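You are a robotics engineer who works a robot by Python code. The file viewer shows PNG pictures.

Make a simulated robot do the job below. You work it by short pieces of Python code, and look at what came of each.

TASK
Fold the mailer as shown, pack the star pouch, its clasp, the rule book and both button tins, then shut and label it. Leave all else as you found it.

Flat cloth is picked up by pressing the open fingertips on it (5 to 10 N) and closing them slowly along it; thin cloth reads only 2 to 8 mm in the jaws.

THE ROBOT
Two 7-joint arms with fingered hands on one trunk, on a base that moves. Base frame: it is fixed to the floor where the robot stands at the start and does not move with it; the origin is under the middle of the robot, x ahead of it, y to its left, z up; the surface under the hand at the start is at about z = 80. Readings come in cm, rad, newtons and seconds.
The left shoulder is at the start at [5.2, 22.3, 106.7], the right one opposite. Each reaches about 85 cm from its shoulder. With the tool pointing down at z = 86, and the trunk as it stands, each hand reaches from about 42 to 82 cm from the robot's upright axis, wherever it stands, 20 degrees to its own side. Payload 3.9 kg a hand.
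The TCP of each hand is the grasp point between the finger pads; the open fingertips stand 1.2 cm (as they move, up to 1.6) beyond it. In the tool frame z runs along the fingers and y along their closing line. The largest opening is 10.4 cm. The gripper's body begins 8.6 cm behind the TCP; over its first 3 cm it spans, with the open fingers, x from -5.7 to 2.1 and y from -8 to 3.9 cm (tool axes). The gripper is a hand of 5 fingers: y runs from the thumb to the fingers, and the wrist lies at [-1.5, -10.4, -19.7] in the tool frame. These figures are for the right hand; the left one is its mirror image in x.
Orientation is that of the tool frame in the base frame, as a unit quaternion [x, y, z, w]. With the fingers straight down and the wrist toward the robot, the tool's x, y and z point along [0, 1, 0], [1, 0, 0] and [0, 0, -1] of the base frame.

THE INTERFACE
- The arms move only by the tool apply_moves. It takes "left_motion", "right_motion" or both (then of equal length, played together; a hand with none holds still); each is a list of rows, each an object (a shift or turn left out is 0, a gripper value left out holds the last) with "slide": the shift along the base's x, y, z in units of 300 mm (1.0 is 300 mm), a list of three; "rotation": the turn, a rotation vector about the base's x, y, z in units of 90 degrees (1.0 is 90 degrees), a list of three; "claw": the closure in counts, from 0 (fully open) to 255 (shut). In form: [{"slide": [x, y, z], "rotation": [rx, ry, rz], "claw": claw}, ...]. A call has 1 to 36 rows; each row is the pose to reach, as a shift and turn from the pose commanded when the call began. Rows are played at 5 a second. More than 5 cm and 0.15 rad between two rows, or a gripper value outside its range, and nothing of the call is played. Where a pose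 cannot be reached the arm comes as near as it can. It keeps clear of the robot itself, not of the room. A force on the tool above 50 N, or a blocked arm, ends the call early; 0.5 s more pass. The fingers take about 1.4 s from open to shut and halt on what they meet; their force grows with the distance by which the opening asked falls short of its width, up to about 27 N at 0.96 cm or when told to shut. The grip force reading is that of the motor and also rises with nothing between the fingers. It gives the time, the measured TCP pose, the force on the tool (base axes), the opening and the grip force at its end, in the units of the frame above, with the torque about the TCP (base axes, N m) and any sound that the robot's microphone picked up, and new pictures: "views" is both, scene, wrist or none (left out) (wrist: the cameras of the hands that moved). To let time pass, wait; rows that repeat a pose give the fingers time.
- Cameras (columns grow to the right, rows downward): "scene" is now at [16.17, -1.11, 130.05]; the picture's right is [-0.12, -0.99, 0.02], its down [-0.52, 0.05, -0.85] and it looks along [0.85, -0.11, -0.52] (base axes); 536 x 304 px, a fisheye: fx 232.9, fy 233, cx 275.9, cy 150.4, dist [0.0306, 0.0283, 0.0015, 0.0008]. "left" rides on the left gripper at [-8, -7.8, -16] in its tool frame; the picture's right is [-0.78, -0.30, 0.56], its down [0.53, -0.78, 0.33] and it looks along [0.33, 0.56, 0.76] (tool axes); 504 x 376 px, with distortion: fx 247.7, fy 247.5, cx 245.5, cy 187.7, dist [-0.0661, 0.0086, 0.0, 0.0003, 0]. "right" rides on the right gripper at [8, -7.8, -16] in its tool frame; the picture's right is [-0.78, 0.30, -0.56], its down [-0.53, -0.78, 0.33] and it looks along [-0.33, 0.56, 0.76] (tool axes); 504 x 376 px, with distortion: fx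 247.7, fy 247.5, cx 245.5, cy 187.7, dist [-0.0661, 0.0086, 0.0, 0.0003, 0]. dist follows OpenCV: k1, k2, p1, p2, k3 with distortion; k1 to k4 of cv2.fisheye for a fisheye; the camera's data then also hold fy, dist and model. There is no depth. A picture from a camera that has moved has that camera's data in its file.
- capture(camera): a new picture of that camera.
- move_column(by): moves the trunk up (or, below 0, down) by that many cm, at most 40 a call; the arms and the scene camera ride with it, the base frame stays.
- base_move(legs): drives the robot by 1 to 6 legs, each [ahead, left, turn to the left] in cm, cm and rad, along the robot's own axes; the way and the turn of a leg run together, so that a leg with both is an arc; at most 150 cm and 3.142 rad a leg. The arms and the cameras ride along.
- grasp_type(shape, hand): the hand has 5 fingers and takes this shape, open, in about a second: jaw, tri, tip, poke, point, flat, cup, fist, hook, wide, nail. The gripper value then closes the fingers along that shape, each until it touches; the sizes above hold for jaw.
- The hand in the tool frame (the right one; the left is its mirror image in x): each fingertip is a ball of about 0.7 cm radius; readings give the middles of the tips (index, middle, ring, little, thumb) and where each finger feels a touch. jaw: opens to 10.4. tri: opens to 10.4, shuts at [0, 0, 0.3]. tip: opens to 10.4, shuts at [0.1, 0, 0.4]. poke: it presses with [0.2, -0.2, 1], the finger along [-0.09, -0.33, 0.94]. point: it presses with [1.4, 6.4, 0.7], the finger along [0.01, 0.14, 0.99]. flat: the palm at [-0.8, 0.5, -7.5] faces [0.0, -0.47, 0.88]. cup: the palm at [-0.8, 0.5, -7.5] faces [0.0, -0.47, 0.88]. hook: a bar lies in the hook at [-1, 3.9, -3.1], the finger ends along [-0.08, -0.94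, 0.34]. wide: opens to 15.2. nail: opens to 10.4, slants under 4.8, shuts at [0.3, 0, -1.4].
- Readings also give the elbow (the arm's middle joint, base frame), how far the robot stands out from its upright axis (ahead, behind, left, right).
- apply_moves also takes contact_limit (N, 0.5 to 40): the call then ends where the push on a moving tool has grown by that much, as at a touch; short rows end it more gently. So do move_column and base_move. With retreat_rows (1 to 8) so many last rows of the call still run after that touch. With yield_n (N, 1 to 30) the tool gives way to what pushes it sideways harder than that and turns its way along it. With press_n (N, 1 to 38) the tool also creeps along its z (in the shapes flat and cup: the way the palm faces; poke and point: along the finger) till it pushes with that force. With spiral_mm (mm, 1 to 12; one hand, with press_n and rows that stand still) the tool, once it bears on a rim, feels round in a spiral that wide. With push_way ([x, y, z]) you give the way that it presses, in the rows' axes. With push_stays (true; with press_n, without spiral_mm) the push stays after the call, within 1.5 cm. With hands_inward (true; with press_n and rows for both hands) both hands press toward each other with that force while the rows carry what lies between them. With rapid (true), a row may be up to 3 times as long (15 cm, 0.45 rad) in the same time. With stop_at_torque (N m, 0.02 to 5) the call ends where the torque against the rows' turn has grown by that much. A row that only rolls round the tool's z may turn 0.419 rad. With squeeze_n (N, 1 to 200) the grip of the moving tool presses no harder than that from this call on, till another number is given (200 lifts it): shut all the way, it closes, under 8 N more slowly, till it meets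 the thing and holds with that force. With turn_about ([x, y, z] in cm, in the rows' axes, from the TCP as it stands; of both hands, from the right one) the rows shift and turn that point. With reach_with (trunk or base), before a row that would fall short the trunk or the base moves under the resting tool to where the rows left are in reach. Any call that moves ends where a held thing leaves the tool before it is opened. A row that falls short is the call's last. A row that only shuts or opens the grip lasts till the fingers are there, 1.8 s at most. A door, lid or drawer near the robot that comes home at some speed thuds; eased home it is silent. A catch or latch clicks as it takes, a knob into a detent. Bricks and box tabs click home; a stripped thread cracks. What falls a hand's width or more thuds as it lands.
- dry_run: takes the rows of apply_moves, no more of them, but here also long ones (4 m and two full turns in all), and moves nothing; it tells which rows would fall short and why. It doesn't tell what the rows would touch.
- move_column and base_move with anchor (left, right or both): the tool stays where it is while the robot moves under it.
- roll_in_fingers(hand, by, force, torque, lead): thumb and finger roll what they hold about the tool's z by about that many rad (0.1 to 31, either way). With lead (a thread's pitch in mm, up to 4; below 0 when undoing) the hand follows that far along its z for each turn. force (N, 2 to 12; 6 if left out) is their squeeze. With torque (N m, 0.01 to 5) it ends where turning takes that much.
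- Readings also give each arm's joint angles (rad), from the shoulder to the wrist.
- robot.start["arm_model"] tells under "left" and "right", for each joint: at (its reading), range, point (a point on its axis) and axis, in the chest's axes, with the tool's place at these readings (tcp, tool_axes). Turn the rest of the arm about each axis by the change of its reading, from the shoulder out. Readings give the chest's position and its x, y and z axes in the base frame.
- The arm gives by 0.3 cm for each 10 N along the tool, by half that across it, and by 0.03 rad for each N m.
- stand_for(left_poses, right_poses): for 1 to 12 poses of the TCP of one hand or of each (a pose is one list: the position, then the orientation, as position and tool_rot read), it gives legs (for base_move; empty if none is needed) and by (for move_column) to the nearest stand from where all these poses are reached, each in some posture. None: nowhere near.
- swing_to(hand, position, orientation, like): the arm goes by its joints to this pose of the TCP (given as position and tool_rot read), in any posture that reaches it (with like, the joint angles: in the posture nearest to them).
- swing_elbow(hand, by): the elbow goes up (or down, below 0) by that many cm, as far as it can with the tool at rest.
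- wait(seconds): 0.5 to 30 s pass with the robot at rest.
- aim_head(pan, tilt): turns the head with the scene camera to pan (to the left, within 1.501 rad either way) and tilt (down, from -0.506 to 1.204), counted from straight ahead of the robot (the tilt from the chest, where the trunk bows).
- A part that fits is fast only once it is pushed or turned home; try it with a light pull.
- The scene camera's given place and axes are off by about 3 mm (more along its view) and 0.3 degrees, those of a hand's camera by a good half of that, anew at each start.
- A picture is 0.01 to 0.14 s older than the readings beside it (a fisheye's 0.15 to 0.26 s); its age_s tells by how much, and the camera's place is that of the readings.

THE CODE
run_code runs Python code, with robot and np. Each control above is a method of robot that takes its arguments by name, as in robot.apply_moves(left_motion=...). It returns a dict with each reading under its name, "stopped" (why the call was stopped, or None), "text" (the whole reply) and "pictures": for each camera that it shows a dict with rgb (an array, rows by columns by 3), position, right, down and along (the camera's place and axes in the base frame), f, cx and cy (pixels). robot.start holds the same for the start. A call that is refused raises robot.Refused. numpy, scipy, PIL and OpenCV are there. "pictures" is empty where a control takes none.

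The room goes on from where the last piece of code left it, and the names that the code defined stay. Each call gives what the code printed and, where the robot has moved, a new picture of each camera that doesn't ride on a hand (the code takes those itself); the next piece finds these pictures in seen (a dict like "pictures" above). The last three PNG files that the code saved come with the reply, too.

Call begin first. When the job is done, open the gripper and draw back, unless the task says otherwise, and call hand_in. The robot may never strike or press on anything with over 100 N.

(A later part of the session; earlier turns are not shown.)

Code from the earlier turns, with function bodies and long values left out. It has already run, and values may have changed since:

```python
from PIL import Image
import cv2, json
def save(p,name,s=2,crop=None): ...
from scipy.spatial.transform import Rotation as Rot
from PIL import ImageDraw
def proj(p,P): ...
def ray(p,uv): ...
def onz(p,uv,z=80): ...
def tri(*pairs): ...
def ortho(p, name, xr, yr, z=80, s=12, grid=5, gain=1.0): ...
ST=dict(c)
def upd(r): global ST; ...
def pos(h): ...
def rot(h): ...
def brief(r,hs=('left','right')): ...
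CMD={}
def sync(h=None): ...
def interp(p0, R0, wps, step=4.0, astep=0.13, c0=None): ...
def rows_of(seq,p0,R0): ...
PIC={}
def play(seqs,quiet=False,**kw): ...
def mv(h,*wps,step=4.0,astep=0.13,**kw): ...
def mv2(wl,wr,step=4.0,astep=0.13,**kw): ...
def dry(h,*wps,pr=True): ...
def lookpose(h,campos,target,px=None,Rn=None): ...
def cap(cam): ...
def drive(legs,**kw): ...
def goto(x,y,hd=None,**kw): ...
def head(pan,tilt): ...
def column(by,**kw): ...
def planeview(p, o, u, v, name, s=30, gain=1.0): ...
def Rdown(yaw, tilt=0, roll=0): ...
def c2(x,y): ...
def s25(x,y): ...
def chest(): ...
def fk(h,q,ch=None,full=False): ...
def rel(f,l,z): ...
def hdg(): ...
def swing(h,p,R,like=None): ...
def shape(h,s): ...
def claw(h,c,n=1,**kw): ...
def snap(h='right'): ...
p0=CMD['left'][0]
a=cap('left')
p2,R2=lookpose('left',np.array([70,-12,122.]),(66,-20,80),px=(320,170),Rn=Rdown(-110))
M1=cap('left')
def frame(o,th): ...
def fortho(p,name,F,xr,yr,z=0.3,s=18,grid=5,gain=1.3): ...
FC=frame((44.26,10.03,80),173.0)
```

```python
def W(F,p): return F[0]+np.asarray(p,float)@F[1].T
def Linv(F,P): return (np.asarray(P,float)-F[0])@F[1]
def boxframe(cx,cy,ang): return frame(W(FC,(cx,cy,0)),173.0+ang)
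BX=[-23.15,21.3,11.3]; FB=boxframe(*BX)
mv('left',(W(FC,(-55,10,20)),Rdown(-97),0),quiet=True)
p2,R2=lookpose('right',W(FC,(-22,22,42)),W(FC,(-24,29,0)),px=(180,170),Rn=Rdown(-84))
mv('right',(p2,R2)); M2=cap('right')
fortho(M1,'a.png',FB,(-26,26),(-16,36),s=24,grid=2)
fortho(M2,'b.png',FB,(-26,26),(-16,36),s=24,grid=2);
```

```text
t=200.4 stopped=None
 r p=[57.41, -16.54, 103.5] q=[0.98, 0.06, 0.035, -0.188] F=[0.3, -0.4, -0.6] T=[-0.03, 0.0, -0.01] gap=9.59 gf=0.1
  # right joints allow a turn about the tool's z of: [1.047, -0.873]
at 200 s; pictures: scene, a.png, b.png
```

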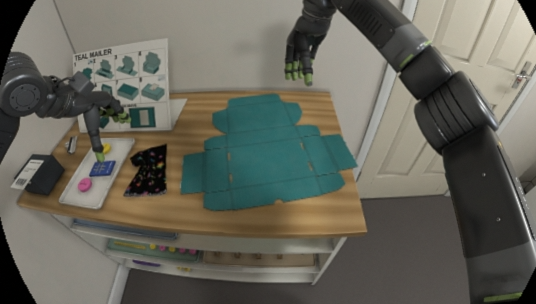

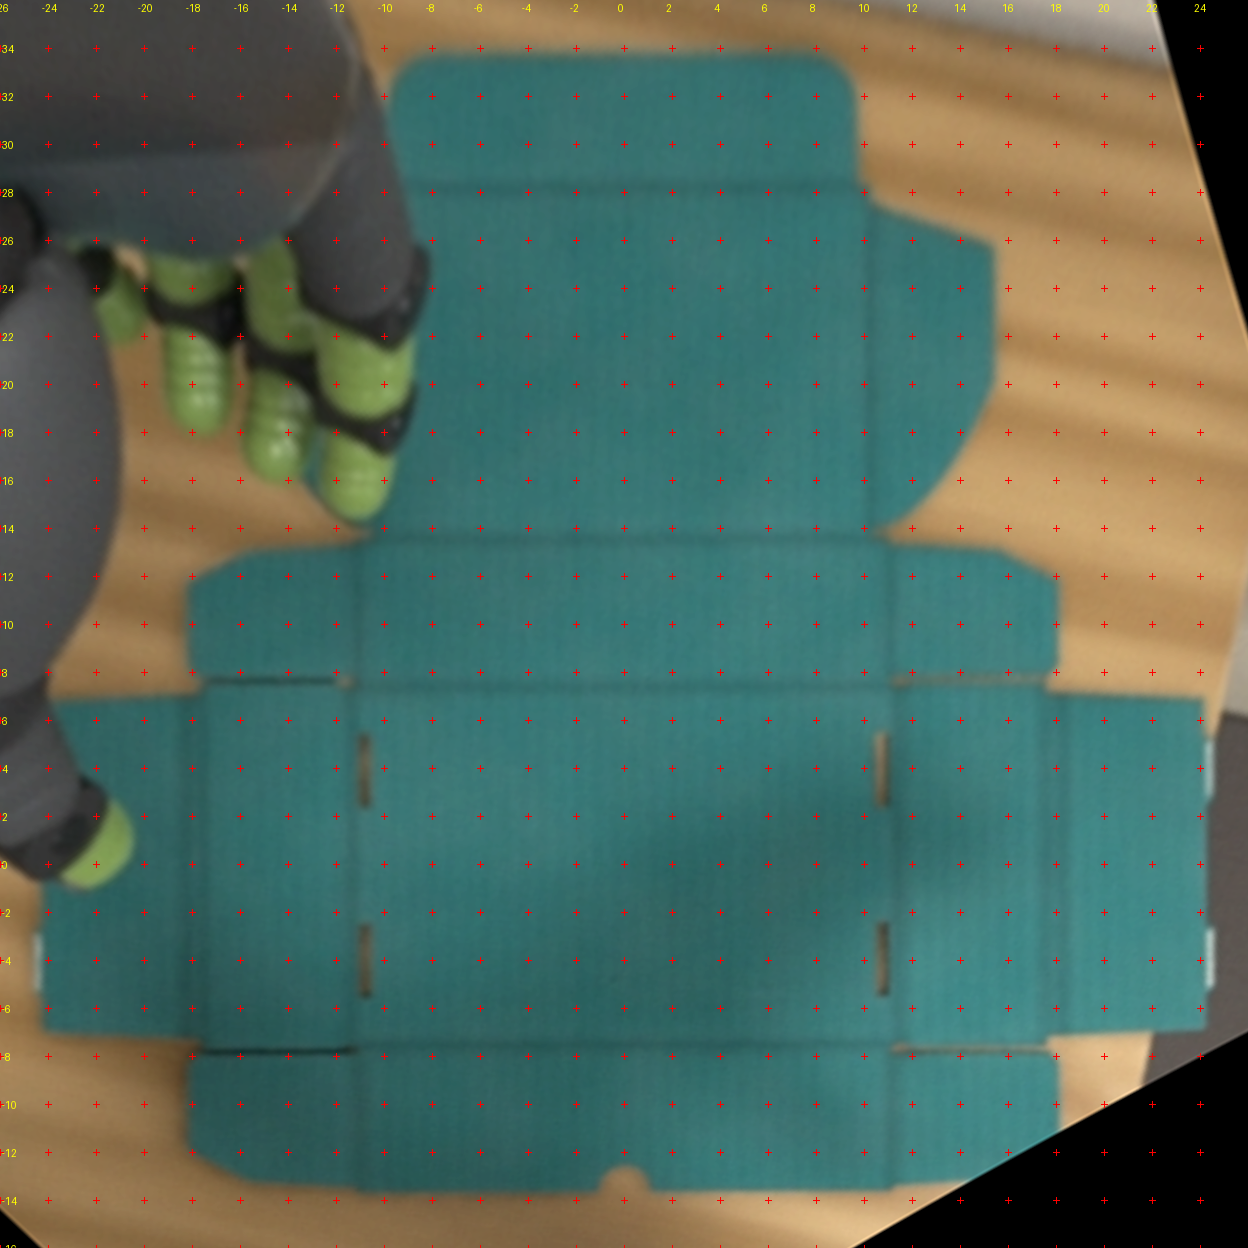

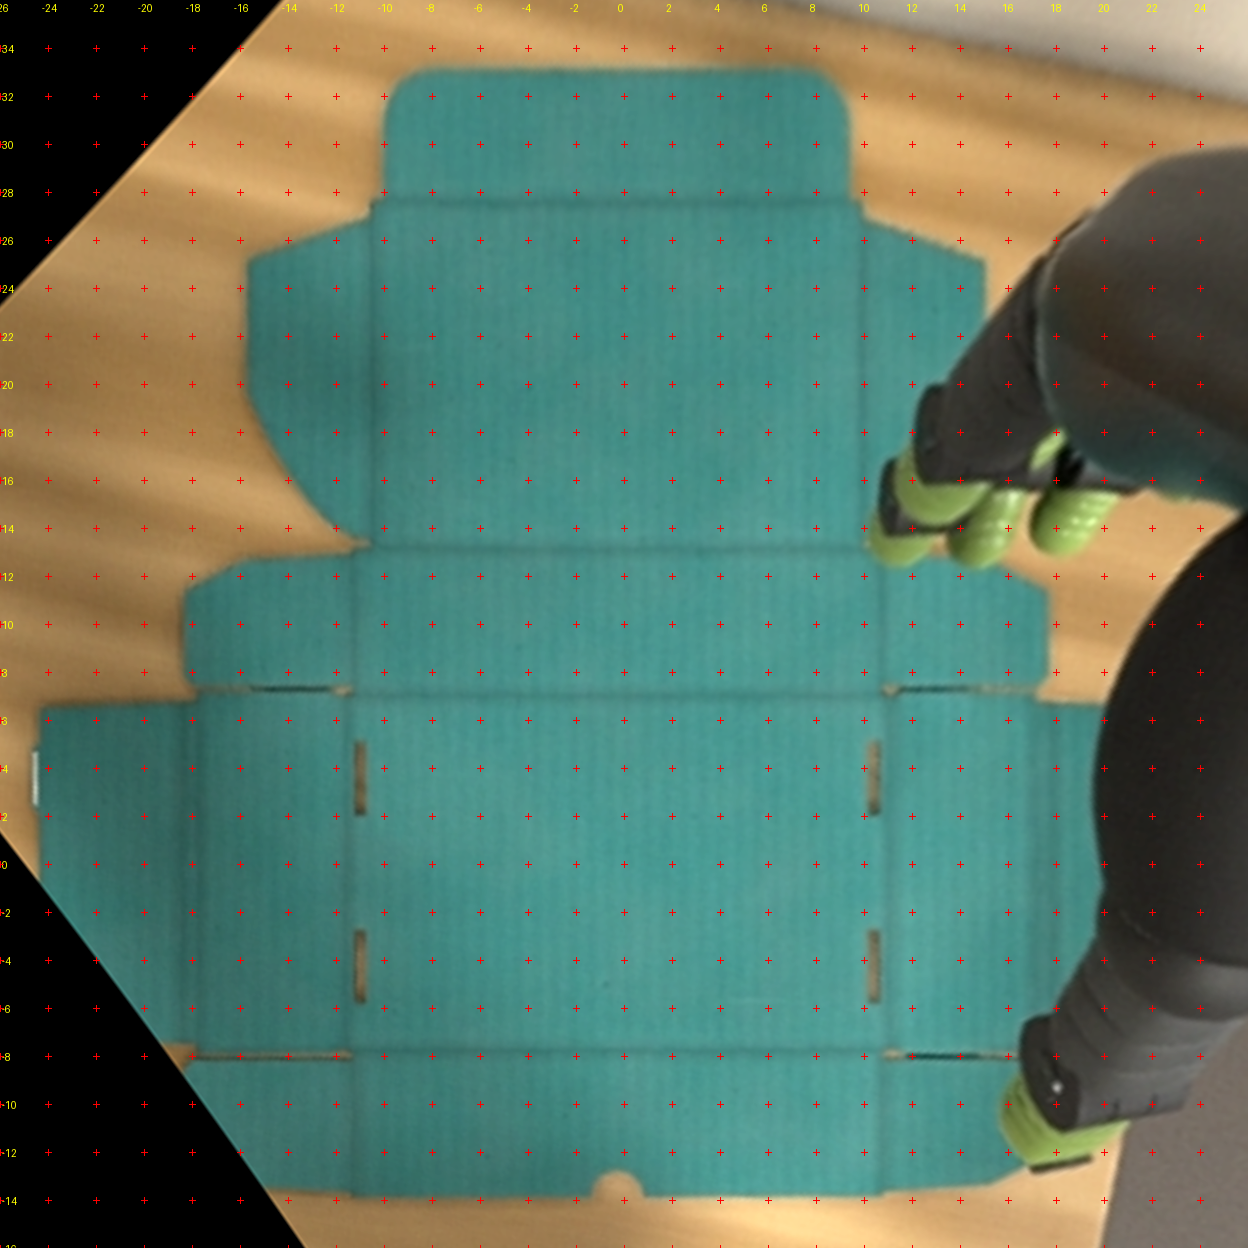

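```python
BX=[-23.27,21.13,11.3]; FB=boxframe(*BX)
def RF(F,yaw=0,tilt=0,roll=0):
    # yaw 0: thumb->finger line along +Y of frame F; yaw>0 turns to the left
    th=np.degrees(np.arctan2(F[1][1,1],F[1][0,1])); return Rdown(th+yaw,tilt,roll)
def gotoC(X,Y,ang=0,**kw):
    p=W(FC,(X,Y,0)); return goto(p[0],p[1],np.radians(-97+ang),**kw)
def tips(h): return pos(h)+rot(h).apply(np.array(ST[h+'_fingertips'],float))
mv('right',(W(FC,(8,8,18)),RF(FC,10)),quiet=True)
gotoC(-20,-50)
shape('right','poke')
for pt in [(-8,5),]:
    R=RF(FC,20)
    mv('right',(W(FC,(pt[0],pt[1],8)),R),(W(FC,(pt[0],pt[1],2.3)),R),quiet=True)
    r=mv('right',(W(FC,(pt[0],pt[1],0.3)),R),step=0.15,contact_limit=2.5,quiet=True); print(Linv(FC,tips('right')[0]),ST['right_contact_force'])
    r=upd(robot.wait(seconds=1)); brief(r,('right',)); print(Linv(FC,tips('right')[0]))
    mv('right',(W(FC,(pt[0],pt[1],4)),R),quiet=True)
for pt in [(-15,20),]:
    mv('right',(W(FC,(pt[0],pt[1],4)),R),(W(FC,(pt[0],pt[1],2.3)),R),quiet=True)
    r=mv('right',(W(FC,(pt[0],pt[1],0.3)),R),step=0.15,contact_limit=2.5,quiet=True); print(Linv(FC,tips('right')[0]),ST['right_contact_force'])
    r=upd(robot.wait(seconds=1)); brief(r,('right',)); print(Linv(FC,tips('right')[0]))
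    mv('right',(W(FC,(pt[0],pt[1],6)),R),quiet=True)
mv('right',(W(FC,(8,2,14)),RF(FC,10)),quiet=True)
```

```text
base [70.33, 57.07, -1.687] None
right poke [[0.27, 0.59, 0.37], [-0.89, -0.39, -4.14], [-2.45, -0.8, -5.03], [-3.63, -1.02, -5.53], [1.11, 0.14, -3.87]] 0.02 [35.76, 16.5, 97.71] None
t=213.7 stopped=stopped in row 11 (right hand): the force on the tool changed by as much as was asked; the commanded pose now lies on the row's line, as far along as the tool got
 r p=[51.44, 3.86, 81.1] q=[0.994, 0.113, -0.001, -0.001] F=[0.1, -0.6, 0.4] T=[-0.01, 0.0, 0.04] gap=0.02 gf=0.0
  # right_touch: [[0.56, 0.3, 1.11], -, -, -, -]
  # right joints allow a turn about the tool's z of: [2.618, -3.142]
  # stopped in row 11 (right hand): the force on the tool changed by as much as was asked; the commanded pose now lies on the row's line, as far along as the tool got
[-8.09  5.17  0.83] [0.1, -0.6, 0.4]
t=214.7 stopped=None
 r p=[51.43, 3.86, 81.1] q=[0.994, 0.113, -0.001, -0.001] F=[0.6, 0.0, 0.7] T=[0.02, 0.02, -0.02] gap=0.02 gf=0.1
  # left_mean force: [-0.09, -0.03, -0.01]
  # right_mean force: [0.24, -0.23, 0.83]
  # right_touch: [[0.48, 0.28, 1.05], -, -, -, -]
[-8.08  5.17  0.83]
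t=219.5 stopped=stopped in row 10 (right hand): the force on the tool changed by as much as was asked; the commanded pose now lies on the row's line, as far along as the tool got
 r p=[56.84, -11.59, 81.33] q=[0.994, 0.113, -0.001, -0.001] F=[-0.7, 0.1, 1.4] T=[0.02, -0.02, 0.0] gap=0.02 gf=0.1
  # right_touch: [[0.39, 0.18, 0.92], -, -, -, -]
  # right joints allow a turn about the tool's z of: [1.222, -0.873]
  # stopped in row 10 (right hand): the force on the tool changed by as much as was asked; the commanded pose now lies on the row's line, as far along as the tool got
[-15.27  19.76   1.05] [-0.7, 0.1, 1.4]
t=220.5 stopped=None
 r p=[56.87, -11.63, 81.42] q=[0.994, 0.113, -0.001, -0.001] F=[-0.4, 0.9, 2.3] T=[0.03, -0.03, 0.03] gap=0.02 gf=0.0
  # left_mean force: [-0.06, 0.07, 0.03]
  # right_mean force: [0.17, 0.92, 2.28]
  # right_touch: [[0.43, 0.35, 1.1], -, -, -, -]
[-15.38  19.96   1.12]
at 224 s; pictures: scene
```

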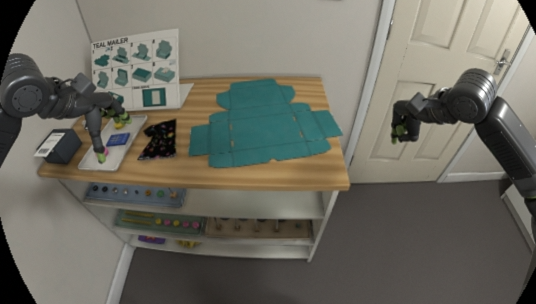

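```python
R=RF(FB,-90)
d=dry('left',(W(FB,(0,0,10)),R),(W(FB,(0,0,1.3)),R),(W(FC,(-20,8.6,1.3)),RF(FC,-90)))
mv('left',(W(FB,(0,0,10)),R,0),(W(FB,(0,0,2.6)),R),quiet=True)
r=mv('left',(W(FB,(0,0,0.6)),R),step=0.2,contact_limit=3)
r=mv('left',(None,None,None,5),press_n=5)
z=Linv(FC,pos('left'))[2]
r=mv('left',(W(FC,(-20,8.8,z)),RF(FC,-90)),step=0.7,press_n=5)
print(Linv(FC,pos('left')),ST['left_elbow'])
a=cap('scene'); fortho(a,'a.png',FC,(-55,10),(-12,50),s=14);
```

```text
left 8 rows: left hand would fall short: row 5, 6, 7 (row 5: the arm is stretched; short by 2.9 cm and 0.087 rad; another posture of the arm reaches the last pose; with reach_with the robot looks for a place from which the rows are in reach)
left fingertips at the last pose, as now bent (base frame): [[57.3, 0.3, 80.9], [57.1, -1.4, 80.8], [56.9, -3.1, 81.2], [57.2, -4.6, 83.0], [68.9, -1.7, 81.0]]
Traceback (most recent call last):
  File "code40", line 5, in <module>
    r=mv('left',(W(FB,(0,0,0.6)),R),step=0.2,contact_limit=3)
  File "code7", line 41, in mv
    return play({h:interp(*CMD[h],wps,step,astep)},**kw)
  File "code7", line 31, in play
    r=upd(robot.apply_moves(**args,**kw)); PIC.update(r['pictures'])
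          ~~~~~~~~~~~~~~~~~^^^^^^^^^^^^^
Refused: row 1 steps farther than a row can; nothing moved
at 229 s; pictures: scene
```

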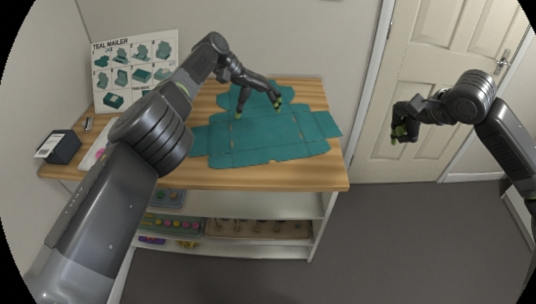

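```python
class Short(Exception): pass
def play(seqs,quiet=False,ok_short=False,**kw):
    n=max(len(s) for s in seqs.values())
    seqs={h:list(s)+[(s[-1][0],s[-1][1],None)]*(n-len(s)) for h,s in seqs.items()}
    for i in range(0,n,36):
        args={h+'_motion':rows_of(s[i:i+36],*CMD[h]) for h,s in seqs.items()}
        r=upd(robot.apply_moves(**args,**kw)); PIC.update(r['pictures'])
        short='out of reach' in r['text']
        bad=short or r['stopped'] is not None or any(k in kw for k in('press_n','yield_n'))
        for h,s in seqs.items():
            e=s[i:i+36][-1]
            if bad or np.linalg.norm(pos(h)-e[0])>1.5: sync(h)
            else: CMD[h]=(e[0],e[1])
        if short and not ok_short:
            brief(r,tuple(seqs)); raise Short()
        if r['stopped'] is not None or short: break
    if r['stopped'] is not None and 'contact_limit' not in kw:
        brief(r,tuple(seqs)); raise Short()
    if not quiet: brief(r,tuple(seqs))
    return r
def brief(r,hs=('left','right')):
    s='t=%.1f%s'%(r.get('time_s',0),'' if r.get('stopped') is None else ' STOP '+r['stopped'][:70])
    for h in hs:
        if h+'_position' in r:
            s+='\n %s C=%s F=%s T=%s gap=%s gf=%s'%(h[0],Linv(FC,r[h+'_position']),np.array(r[h+'_contact_force'])@FC[1],np.array(r[h+'_wrist_torque'])@FC[1],r[h+'_finger_gap'],r[h+'_gripper_force'])
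    known=('stopped in','left joints allow','right joints allow','time_s','left_position','left_tool_rot','left_contact_force','left_wrist_torque','left_finger_gap','left_gripper_force','left_shape','left_fingertips','left_joint','left_elbow','right_position','right_tool_rot','right_contact_force','right_wrist_torque','right_finger_gap','right_gripper_force','right_shape','right_fingertips','right_joint','right_elbow','trunk travel','robot x','stands out','chest','head pan')
    for ln in r['text'].split('\n'):
        if ln.strip() and not ln.startswith(known): s+='\n  # '+ln
    print(s)
r=upd(robot.wait(seconds=0.5)); sync(); brief(r)
mv('left',(pos('left')+[0,3,4],None))
gotoC(-20,-40)
R=RF(FB,-90)
d=dry('left',(W(FB,(0,0,10)),R),(W(FB,(0,0,1.3)),R),(W(FC,(-20,8.6,1.3)),RF(FC,-90)))
```

```text
t=229.8
 l C=[-24.85  19.47   8.93] F=[-0.41  0.86  0.3 ] T=[ 0.   -0.03  0.03] gap=10.36 gf=0.0
 r C=[ 8.15  2.26 14.04] F=[-0.94  0.29  0.3 ] T=[-0.02 -0.    0.01] gap=0.02 gf=0.1
  # left_mean force: [-0.08, -0.09, -0.13]
  # right_mean force: [0.33, 0.12, 0.09]
t=230.9
 l C=[-24.62  16.34  13.15] F=[-0.04  0.3   0.1 ] T=[-0.02 -0.02 -0.01] gap=10.36 gf=0.0
base [69.01, 46.98, -1.696] None
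left 4 rows: every row is in reach
left fingertips at the last pose, as now bent (base frame): [[57.4, 0.5, 81.1], [57.1, -1.2, 81.0], [56.9, -2.9, 81.4], [57.3, -4.5, 83.2], [69.0, -1.6, 81.2]]
at 233 s; pictures: scene
```

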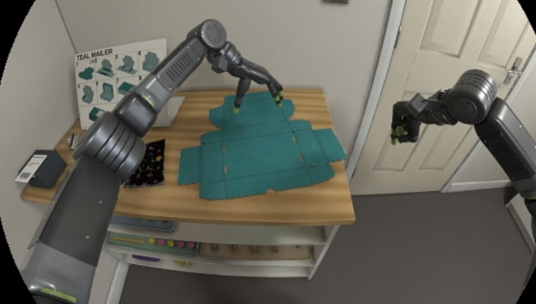

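```python
mv('left',(W(FB,(0,0,10)),R,0),(W(FB,(0,0,2.6)),R),quiet=True)
r=mv('left',(W(FB,(0,0,0.6)),R),step=0.2,contact_limit=3)
r=mv('left',(None,None,None,5),press_n=5)
z=Linv(FC,pos('left'))[2]
r=mv('left',(W(FC,(-20,8.8,z)),RF(FC,-90)),step=0.7,press_n=5)
print(Linv(FC,pos('left')),ST['left_elbow'])
a=cap('scene'); fortho(a,'a.png',FC,(-55,10),(-12,50),s=14);
```

```text
t=237.2 STOP stopped in row 9 (left hand): the force on the tool changed by as much
 l C=[-23.25  21.11   1.46] F=[-1.88  0.57  2.1 ] T=[ 0.04 -0.2   0.06] gap=10.4 gf=0.0
  # left_touch: [-, [0.9, 6.16, 1.21], -, -, -]
t=238.4
 l C=[-23.26  21.14   1.39] F=[-0.98 -1.03  4.4 ] T=[ 0.1  -0.27 -0.01] gap=10.37 gf=0.2
  # left_mean force: [0.76, 0.34, 3.15]
  # left_touch: [-, [0.93, 6.17, 1.05], -, -, -]
  # right_mean force: [-0.21, 0.2, 0.12]
t=242.8
 l C=[-20.02   8.81   1.47] F=[-0.6   1.64  3.9 ] T=[ 0.06 -0.26  0.1 ] gap=10.41 gf=0.1
  # left_touch: [-, [0.72, 6.21, 1.2], -, -, -]
[-20.02   8.81   1.47] [99.67, 10.77, 94.68]
at 243 s; pictures: scene, a.png
```

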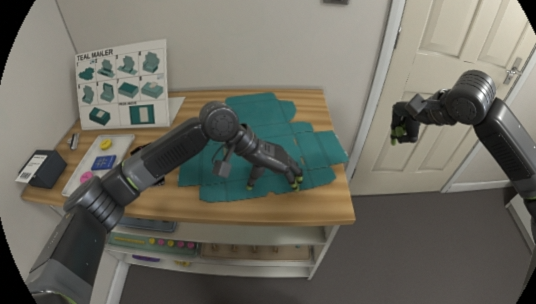

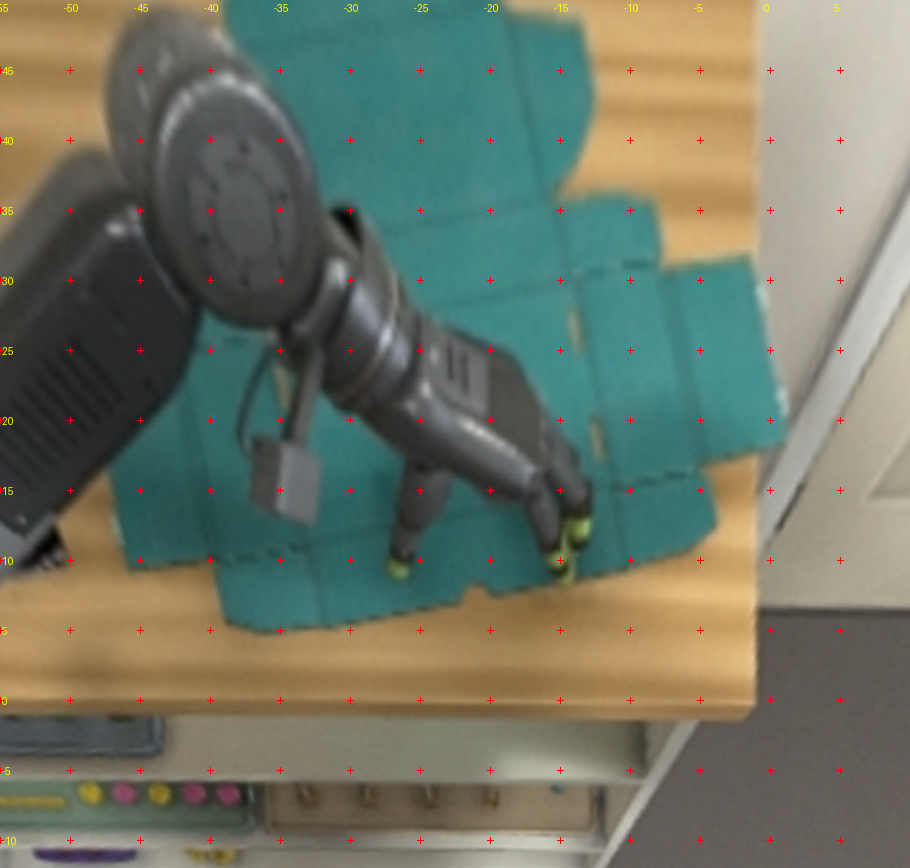

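```python
mv('left',(pos('left')+[0,0,5],None),quiet=True)
shape('left','wide')
R=RF(FB,-90)
mv('left',(W(FB,(0,0,6)),R),(W(FB,(0,0,1.5)),R),quiet=True); print(ST['left_fingertips'])
r=mv('left',(W(FB,(0,0,-1.5)),R),step=0.2,contact_limit=3)
r=mv('left',(None,None,None,6),press_n=7); print(ST['left_fingertips'])
z=Linv(FC,pos('left'))[2]
r=mv('left',(W(FC,(-22.5,18,z)),RF(FC,-81.5)),step=0.5,press_n=7)
a=cap('scene'); fortho(a,'a.png',FC,(-55,10),(-12,50),s=14); save(cap('left'),'b.png',2)
```

```text
left wide [[-0.58, 8.19, -1.38], [1.06, 8.0, -1.08], [2.87, 8.24, -1.53], [4.43, 7.46, -3.51], [-0.29, -8.23, -1.36]] 15.07 [63.07, -0.99, 86.07] None
[[-0.58, 8.19, -1.38], [1.13, 8.31, -1.26], [2.84, 8.34, -1.8], [4.52, 7.77, -3.81], [0.0, -8.33, -1.45]]
t=248.8 STOP stopped in row 10 (left hand): the force on the tool changed by as muc
 l C=[-23.13  21.09  -0.3 ] F=[0. 0. 2.] T=[ 0.05 -0.14 -0.02] gap=15.15 gf=0.0
  # left_touch: [-, [1.13, 8.81, -0.61], -, -, -]
t=250.5
 l C=[-23.34  21.09  -0.53] F=[-0.84  0.3   7.2 ] T=[ 0.14 -0.45  0.06] gap=15.16 gf=0.1
  # left_mean force: [0.94, -0.1, 4.85]
  # left_touch: [-, [1.15, 8.82, -0.73], -, -, [0.0, -8.41, -0.89]]
  # right_mean force: [0.03, 0.01, 0.11]
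[[-0.58, 8.19, -1.38], [1.14, 8.41, -1.42], [2.84, 8.34, -1.8], [4.52, 7.77, -3.81], [-0.02, -8.34, -1.53]]
t=252.4
 l C=[-22.45  18.15  -0.46] F=[-1.08  3.09  7.6 ] T=[ 0.12 -0.56  0.27] gap=15.16 gf=0.0
  # left_touch: [-, [0.93, 8.79, -0.72], -, -, [0.01, -8.42, -0.78]]
at 252 s; pictures: scene, a.png, b.png
```

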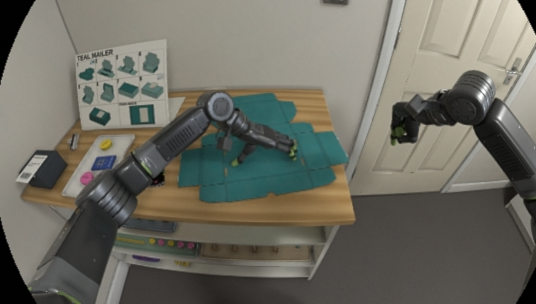

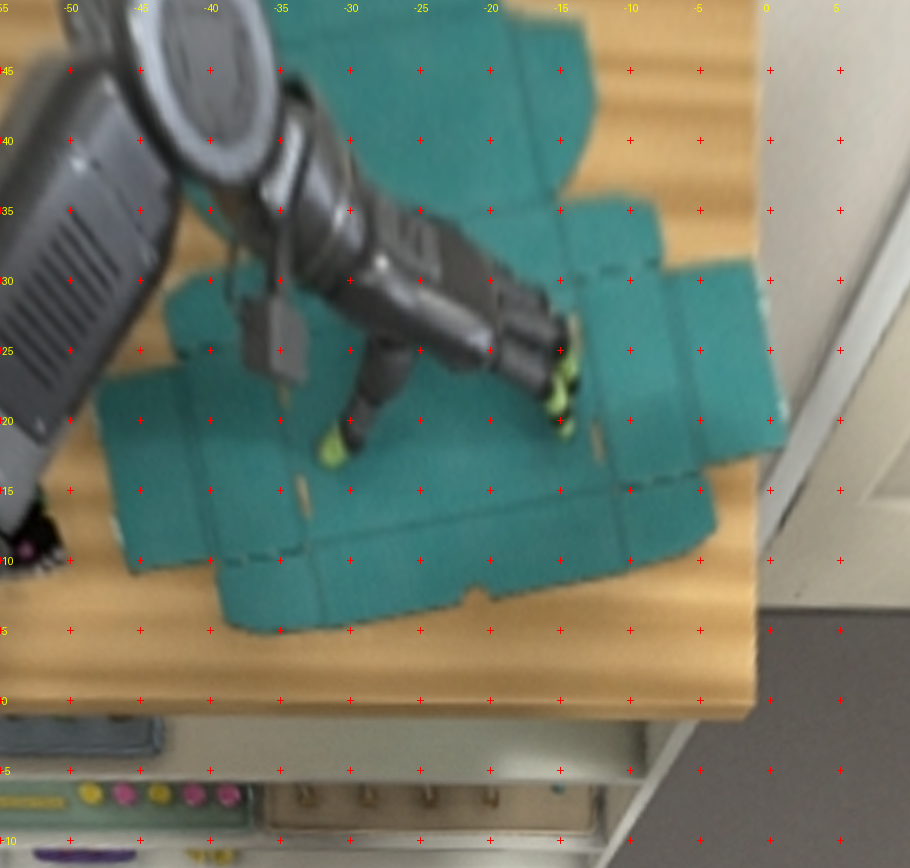

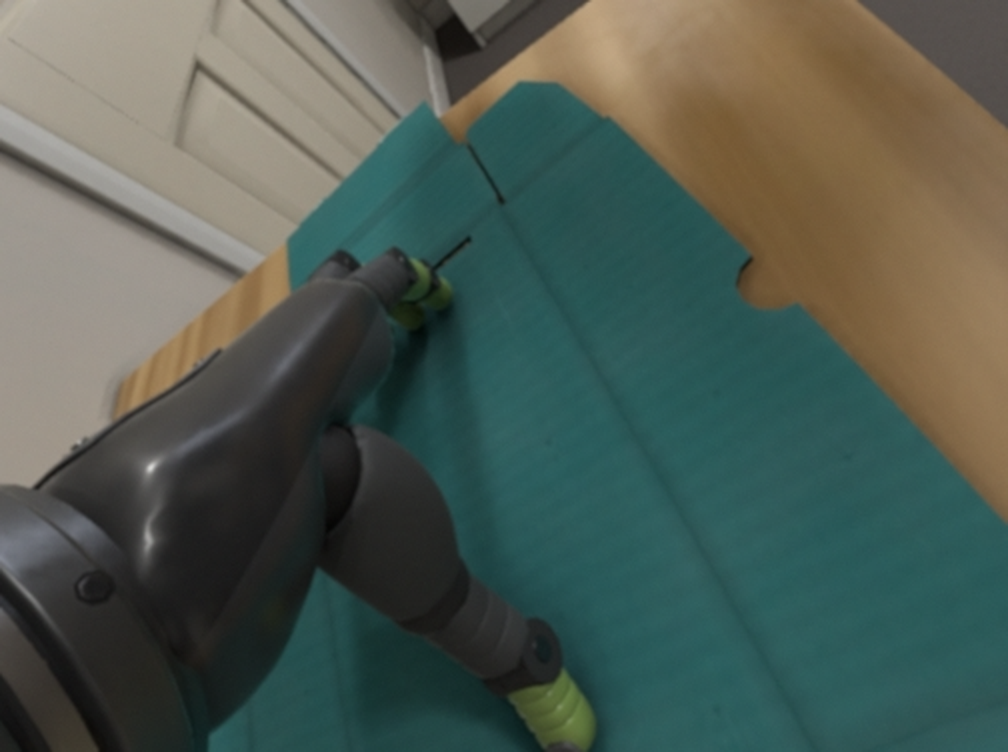

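```python
mv('left',(pos('left')+[0,0,6],None),quiet=True)
shape('left','flat'); upd(robot.wait(seconds=0.5)); print(ST['left_fingertips'])
def tp(h,F,pt,R,off):
    # TCP pose such that tool-frame point off lies at pt of frame F
    return (W(F,pt)-R.apply(off),R)
R=RF(FB,-45,8); off=np.array([1.16,10.32,-1.58])
print([Linv(FC,tp('left',FB,(0,0,1.1),R,off)[0]+R.apply(t)) for t in ST['left_fingertips']])
mv('left',tp('left',FB,(0,0,6),R,off),tp('left',FB,(0,0,2.5),R,off),quiet=True)
r=mv('left',tp('left',FB,(0,0,0),R,off),step=0.2,contact_limit=3)
r=mv('left',(None,None,None,6),press_n=4,push_way=[0,0,-1]); print(ST['left_fingertips'])
r=mv('left',(pos('left')+FC[1]@[0.7,-3,0],None),step=0.5,press_n=4,push_way=[0,0,-1])
a=cap('scene'); fortho(a,'a.png',FC,(-55,10),(-12,50),s=14); save(cap('right'),'b.png',2)
```

```text
left flat [[-1.17, 9.53, -2.37], [1.01, 10.45, -1.71], [3.15, 9.62, -2.29], [5.42, 7.66, -3.61], [-5.22, 5.0, -4.67]] 9.58 [64.42, -10.66, 85.11] None
[[-1.18, 9.54, -2.49], [0.99, 10.57, -1.93], [3.32, 9.81, -2.4], [5.5, 7.63, -3.58], [-4.13, 5.55, -4.59]]
[array([-21.82,  19.08,   1.89]), array([-23.02,  21.2 ,   1.48]), array([-25.41,  21.81,   1.84]), array([-28.51,  21.09,   2.71]), array([-21.72,  13.92,   3.42])]
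t=259.6 STOP stopped in row 11 (left hand): the force on the tool changed by as muc
 l C=[-27.94  11.87  -2.52] F=[-1.09  0.67  1.8 ] T=[ 0.11 -0.1   0.02] gap=0.01 gf=0.1
  # left_touch: [-, [1.11, 10.74, -1.52], -, -, -]
t=261.2
 l C=[-27.8   11.91  -2.68] F=[0.14 0.52 3.7 ] T=[ 0.37 -0.2   0.01] gap=0.01 gf=0.0
  # left_mean force: [-0.13, -0.51, 2.8]
  # left_touch: [-, [1.08, 10.57, -1.49], -, -, -]
  # right_mean force: [0.17, -0.08, 0.06]
[[-1.18, 9.54, -2.49], [1.1, 10.64, -2.11], [3.32, 9.81, -2.4], [5.5, 7.63, -3.58], [-4.13, 5.55, -4.59]]
t=263.0
 l C=[-27.2    9.06  -2.5 ] F=[-1.01  1.69  4.7 ] T=[ 0.34 -0.22  0.13] gap=0.01 gf=0.0
  # left_touch: [-, [0.96, 10.54, -1.4], -, -, -]
at 263 s; pictures: scene, a.png, b.png
```

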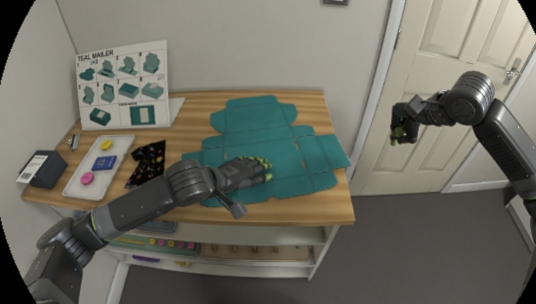

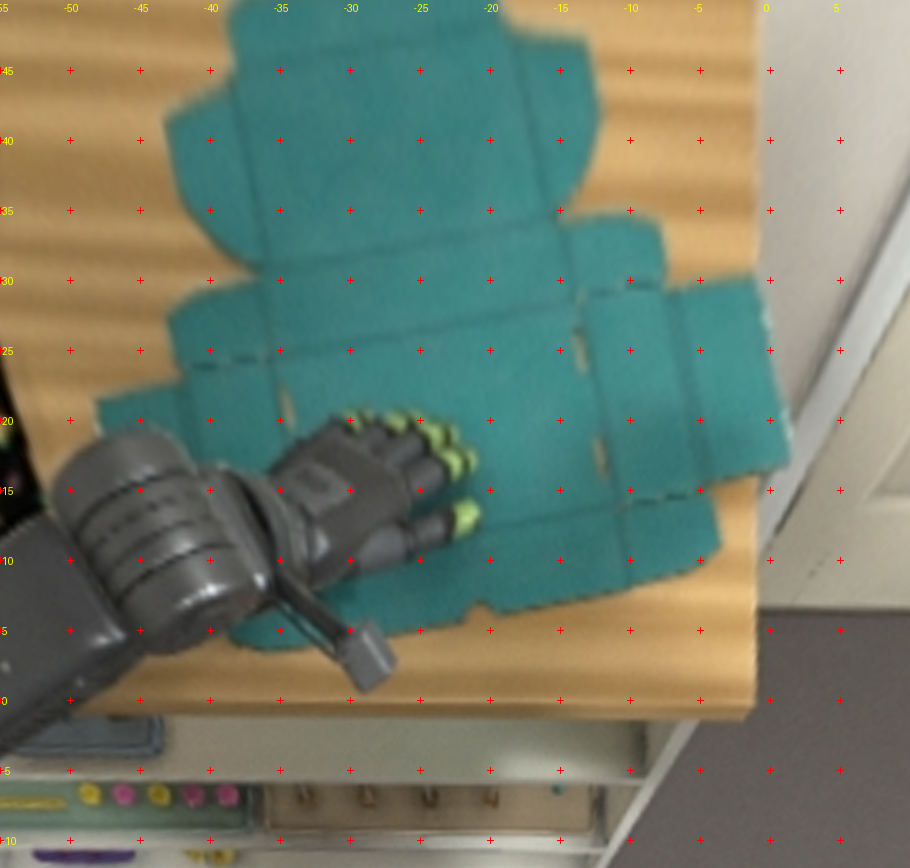

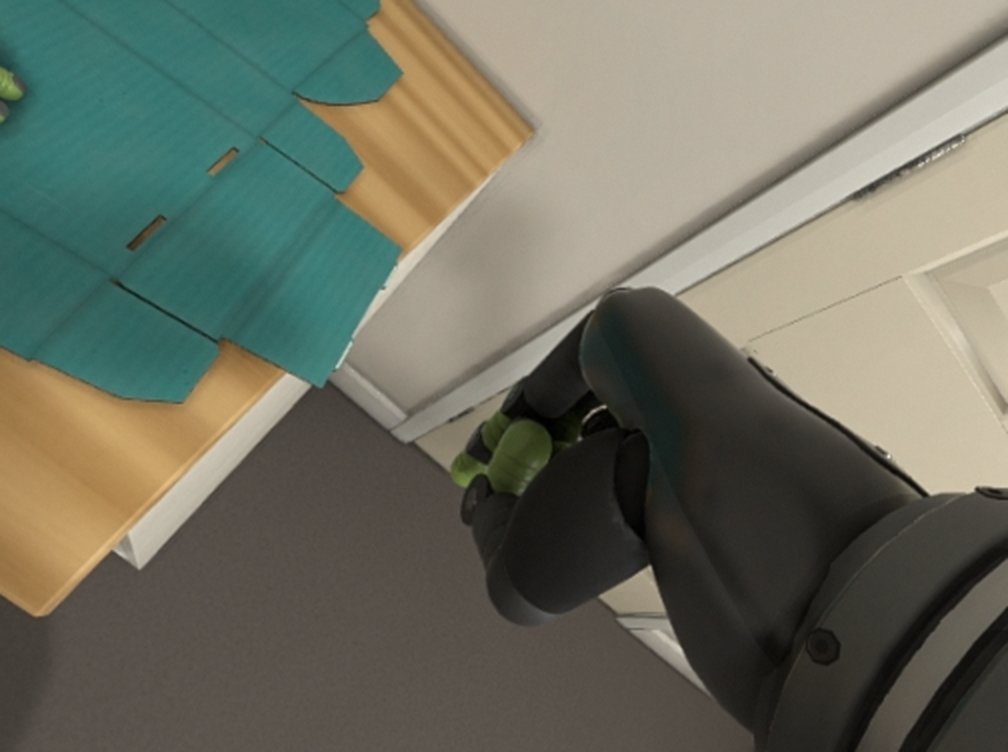

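```python
print(Linv(FC,tips('left')[1]))
r=mv('left',(pos('left')+FC[1]@[0.8,-4,0],None),step=0.5,press_n=6,push_way=[0,0,-1]); print(Linv(FC,tips('left')[1]))
fortho(cap('right'),'a.png',FC,(-30,10),(-5,45),s=20);
```

```text
[-22.27  18.1    0.77]
t=265.4
 l C=[-26.33   5.11  -2.7 ] F=[-1.4   0.73  6.3 ] T=[ 0.56 -0.35  0.18] gap=0.01 gf=0.0
  # left_touch: [-, [0.95, 10.52, -1.61], -, -, -]
[-21.45  14.23   0.72]
at 265 s; pictures: scene, a.png
```

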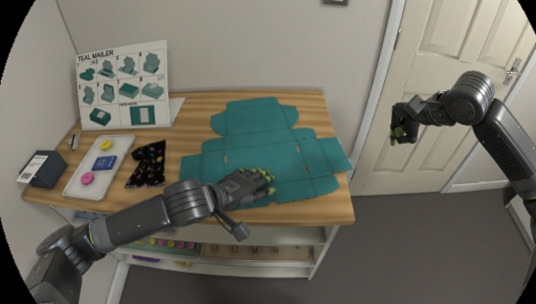

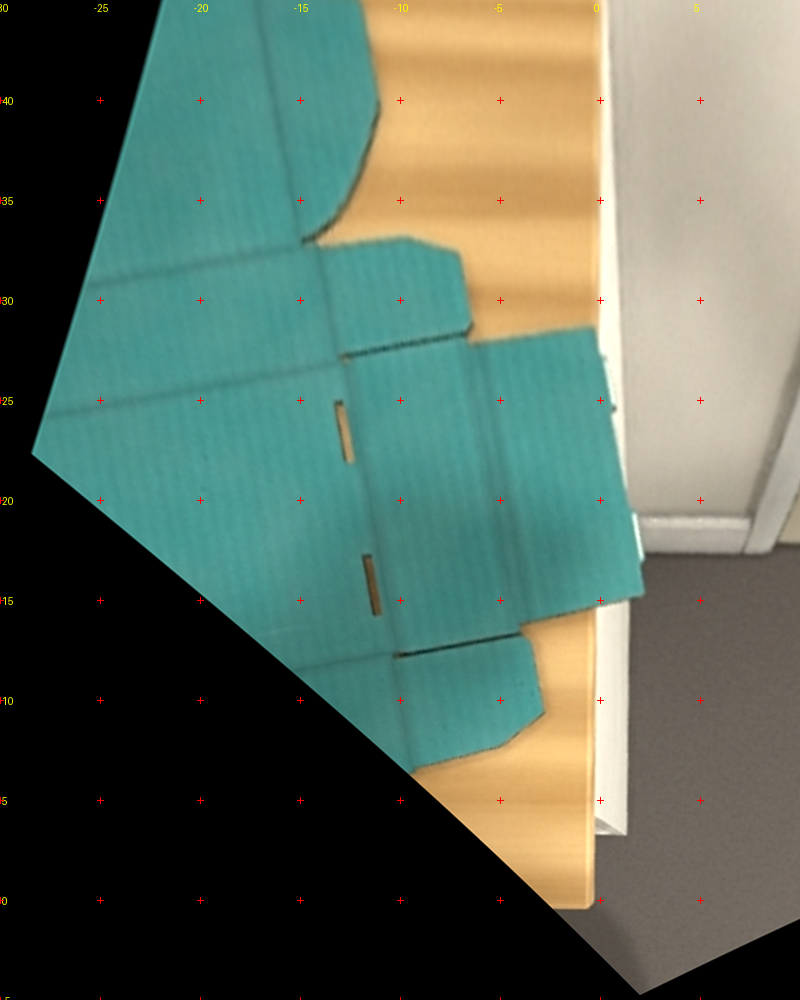

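```python
mv('left',(pos('left')+[0,0,10],None),quiet=True)
shape('left','jaw')
mv('right',(W(FC,(4,12,16)),RF(FC,0)),quiet=True)
p2,R2=lookpose('left',W(FC,(-22,12,19)),W(FC,(4,12,20)),px=(375,170),Rn=RF(FC,-60,50)); print(Linv(FC,p2),Linv(FC,p2+R2.apply([1.5,-10.4,-19.7])))
d=dry('left',(p2,R2))
```

```text
left jaw [[-0.62, 6.23, 0.01], [1.18, 6.34, 0.38], [2.76, 6.25, -0.07], [4.52, 6.17, -2.2], [-0.82, -5.23, 0.41]] 10.02 [69.56, 2.04, 87.05] None
[-5.13 21.79 19.47] [-27.32  20.9   17.21]
left 3 rows: every row is in reach
left fingertips at the last pose, as now bent (base frame): [[44.2, -11.7, 104.2], [43.9, -13.4, 104.3], [44.3, -15.1, 104.3], [46.0, -16.7, 104.7], [49.0, -11.6, 93.7]]
at 269 s; pictures: scene
```

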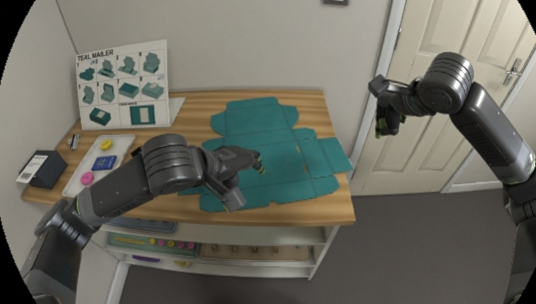

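```python
mv('left',(p2,R2),quiet=True)
def sideview(xp=0.3,s=26):
    upd(robot.wait(seconds=0.7))
    a=cap('left'); R=rot('right').as_matrix()
    # frame: X=tool y, Y=-tool z, Z=-tool x
    A=np.array([R[:,1],-R[:,2],-R[:,0]]).T
    im=fortho(a,None,(pos('right'),A),(-9,10),(-3,14),z=-xp,s=s,grid=2,gain=1.7)
    I=Image.fromarray(im); D=ImageDraw.Draw(I)
    for t in ST['right_fingertips']:
        u=(t[1]+9)*s; v=(14+t[2])*s; D.ellipse([u-.7*s,v-.7*s,u+.7*s,v+.7*s],outline=(0,255,255))
    return np.array(I)
V={}
V['poke']=sideview()
shape('right','point'); V['point']=sideview(1.4)
shape('right','jaw'); V['jaw']=sideview()
claw('right',255,quiet=True); V['jawshut']=sideview()
shape('right','nail'); claw('right',138,quiet=True); V['nail']=sideview(); print(ST['right_fingertips'])
claw('right',255,quiet=True); V['nailshut']=sideview()
Image.fromarray(np.vstack([np.hstack([V['poke'],V['point'],V['jaw']]),np.hstack([V['jawshut'],V['nail'],V['nailshut']])])).save('a.png')
```

```text
right point [[1.39, 6.49, -0.04], [-0.93, -0.75, -5.59], [-2.49, -1.03, -5.8], [-3.76, -1.0, -6.01], [1.72, 3.36, -2.78]] 0.02 [38.86, -1.33, 96.24] None
right jaw [[0.63, 5.62, 0.42], [-0.99, 4.88, 0.36], [-2.65, 5.44, 0.2], [-4.43, 4.55, -1.41], [0.05, -5.33, 0.3]] 9.27 [38.86, -1.34, 96.22] None
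right nail [[0.08, 5.25, 0.35], [-0.91, -0.39, -4.63], [-2.57, -0.99, -5.26], [-3.52, -0.98, -5.79], [0.03, -5.26, 0.25]] 9.2 [38.98, -1.41, 96.16] None
[[0.07, 3.03, -1.39], [-0.9, -0.39, -4.72], [-2.46, -0.69, -5.54], [-3.65, -0.96, -6.18], [0.14, -3.16, -1.41]]
at 291 s; pictures: scene, a.png
```

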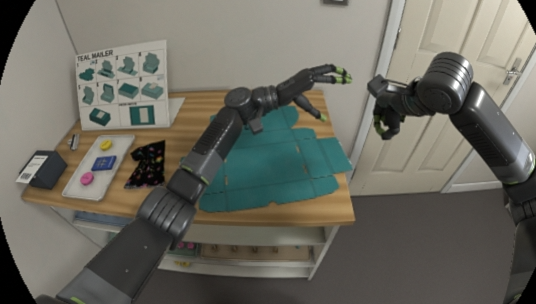

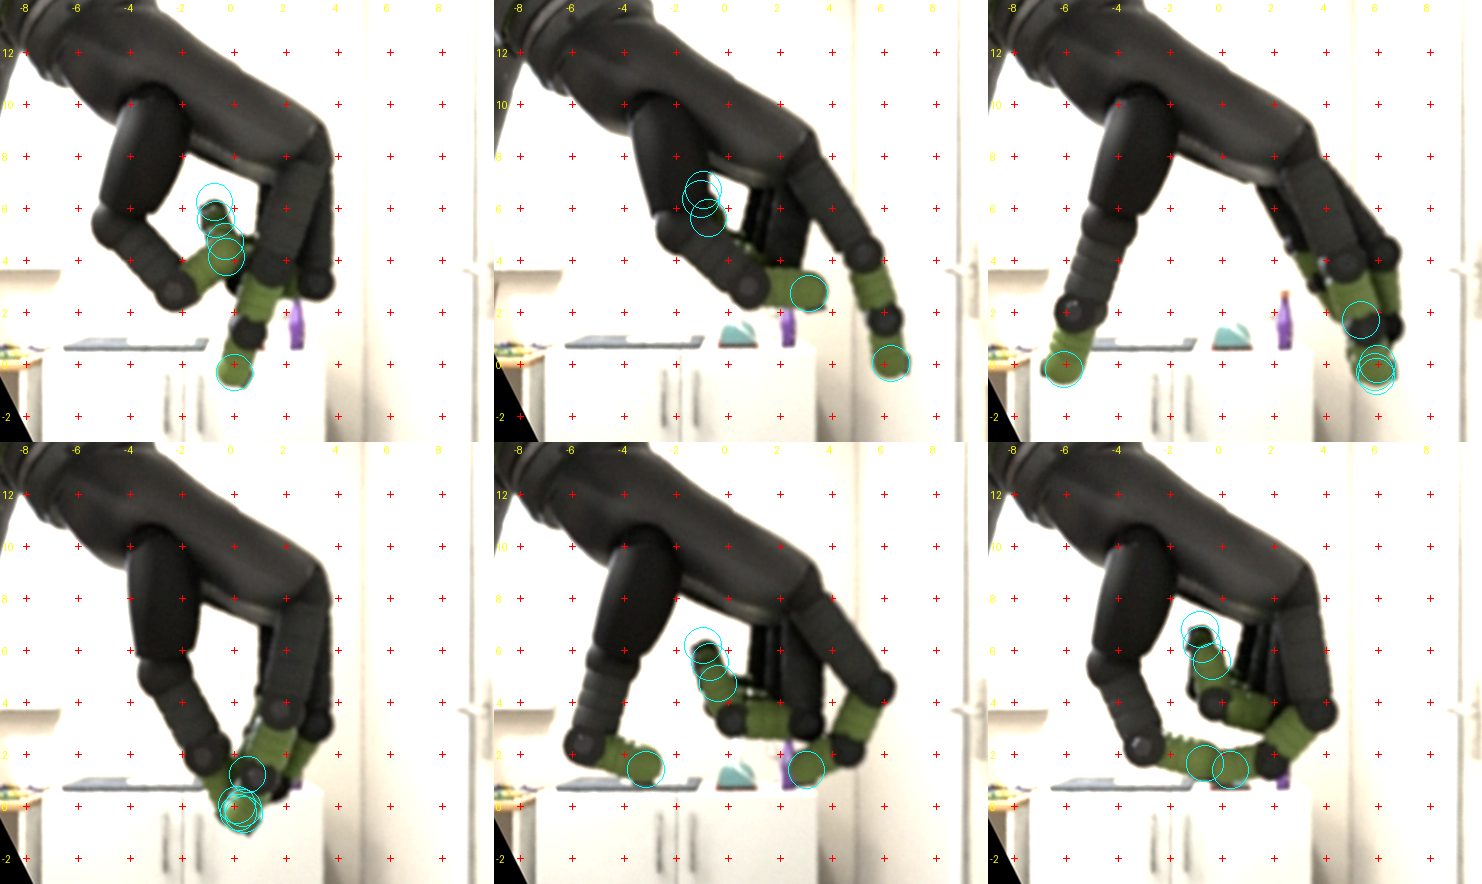

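```python
ANG=dict(F=0,B=0,L=0,R=0,FL=0,FR=0,BL=0,BR=0,Ls=0,Li=0,Rs=0,Ri=0,lid=0,tuck=0,DL=0,DR=0)
ZH=0.25
def hinge(p,ax,deg):
    R=Rot.from_rotvec(np.array(ax,float)*np.radians(deg)).as_matrix(); p=np.array([p[0],p[1],ZH]); T=np.eye(4); T[:3,:3]=R; T[:3,3]=p-R@p; return T
def xforms(A):
    T={'base':np.eye(4)}
    T['F']=hinge((0,-7.4),(-1,0,0),A['F']); T['B']=hinge((0,7.4),(1,0,0),A['B'])
    T['lid']=T['B']@hinge((0,13.5),(1,0,0),A['lid']); T['tuck']=T['lid']@hinge((0,28.0),(1,0,0),A['tuck'])
    for s,n in((-1,'L'),(1,'R')):
        ax=(0,-s,0)
        T[n]=hinge((s*11.3,0),ax,A[n]); T[n+'s']=T[n]@hinge((s*17.5,0),ax,A[n+'s']); T[n+'i']=T[n+'s']@hinge((s*18.3,0),ax,A[n+'i'])
        T['F'+n]=T['F']@hinge((s*11.0,0),ax,A['F'+n]); T['B'+n]=T['B']@hinge((s*11.0,0),ax,A['B'+n]); T['D'+n]=T['lid']@hinge((s*10.25,0),ax,A['D'+n])
    return T
POLY={'base':[(-11.3,-7.4),(11.3,-7.4),(11.3,7.4),(-11.3,7.4)],'F':[(-11,-7.4),(11,-7.4),(11,-13.5),(1,-13.5),(0,-12.5),(-1,-13.5),(-11,-13.5)],'B':[(-11,7.4),(11,7.4),(11,13.5),(-11,13.5)],
 'lid':[(-10.25,13.5),(10.25,13.5),(10.25,28),(-10.25,28)],'tuck':[(-9.7,28),(9.7,28),(9.7,32),(9.1,33.1),(8,33.6),(-8,33.6),(-9.1,33.1),(-9.7,32)]}
for s,n in((-1,'L'),(1,'R')):
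    f=lambda L:[(s*a,b) for a,b in L]
    POLY[n]=f([(11.3,-7.5),(17.5,-7.5),(17.5,7.5),(11.3,7.5)]); POLY[n+'s']=f([(17.5,-7.15),(18.3,-7.15),(18.3,7.15),(17.5,7.15)]); POLY[n+'i']=f([(18.3,-7.1),(24.2,-6.9),(24.2,6.9),(18.3,7.1)])
    POLY['F'+n]=f([(11,-7.75),(18,-7.75),(18,-11.8),(15.6,-13.0),(11,-13.3)]); POLY['B'+n]=f([(11,7.75),(18,7.75),(18,11.8),(15.6,13.0),(11,13.3)])
    POLY['D'+n]=f([(10.25,13.9),(11.3,14.1),(13,15.8),(15.4,20),(15.4,25.6),(10.25,27.4)])
def mpt(panel,xy,A=None,dz=0):
    T=xforms(A or ANG)[panel]; return (T@np.array([xy[0],xy[1],ZH+dz,1]))[:3]
def overlay(p,name,s=2.5,crop=None,A=None,F=None,gain=1.3,draw=True):
    im=Image.fromarray(np.clip(p['rgb'].astype(float)*gain,0,255).astype(np.uint8)); ox=oy=0
    F=F or FB
    if crop=='auto':
        u=proj(p,W(F,(0,3,5))); crop=(int(u[0])-100,int(u[1])-80,int(u[0])+100,int(u[1])+70); s=6
    if crop: im=im.crop(crop); ox,oy=crop[:2]
    im=im.resize((int(im.width*s),int(im.height*s)),Image.LANCZOS); D=ImageDraw.Draw(im)
    T=xforms(A or ANG)
    if draw:
      for k,P in POLY.items():
        Q=np.array([(T[k]@np.array([a,b,ZH,1]))[:3] for a,b in P+[P[0]]])
        Q=np.concatenate([np.linspace(Q[i],Q[i+1],6) for i in range(len(Q)-1)])
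        U=proj(p,W(F,Q))
        for i in range(len(U)-1):
            if U[i,0]>-5e3 and U[i+1,0]>-5e3: D.line([(U[i,0]+.5-ox)*s,(U[i,1]+.5-oy)*s,(U[i+1,0]+.5-ox)*s,(U[i+1,1]+.5-oy)*s],fill=(255,80,80),width=1)
    if name: im.save(name)
    overlay.last=(ox,oy,s)
    return im
def setbox(cx,cy,a):
    global BX,FB; BX=[cx,cy,a]; FB=boxframe(*BX)
mv('left',(W(FC,(-30,15,20)),RF(FC,-60,30)),quiet=True)
p2,R2=lookpose('left',W(FC,(-24,12,36)),W(FC,(-22,17,0)),px=(340,170),Rn=RF(FC,-30))
mv('left',(p2,R2),quiet=True); a=cap('left')
setbox(-22.75,17.4,11.2)
overlay(a,'a.png'); fortho(a,'b.png',FB,(-26,26),(-16,20),s=24,grid=2);
```

```text
at 298 s; pictures: scene, a.png, b.png
```

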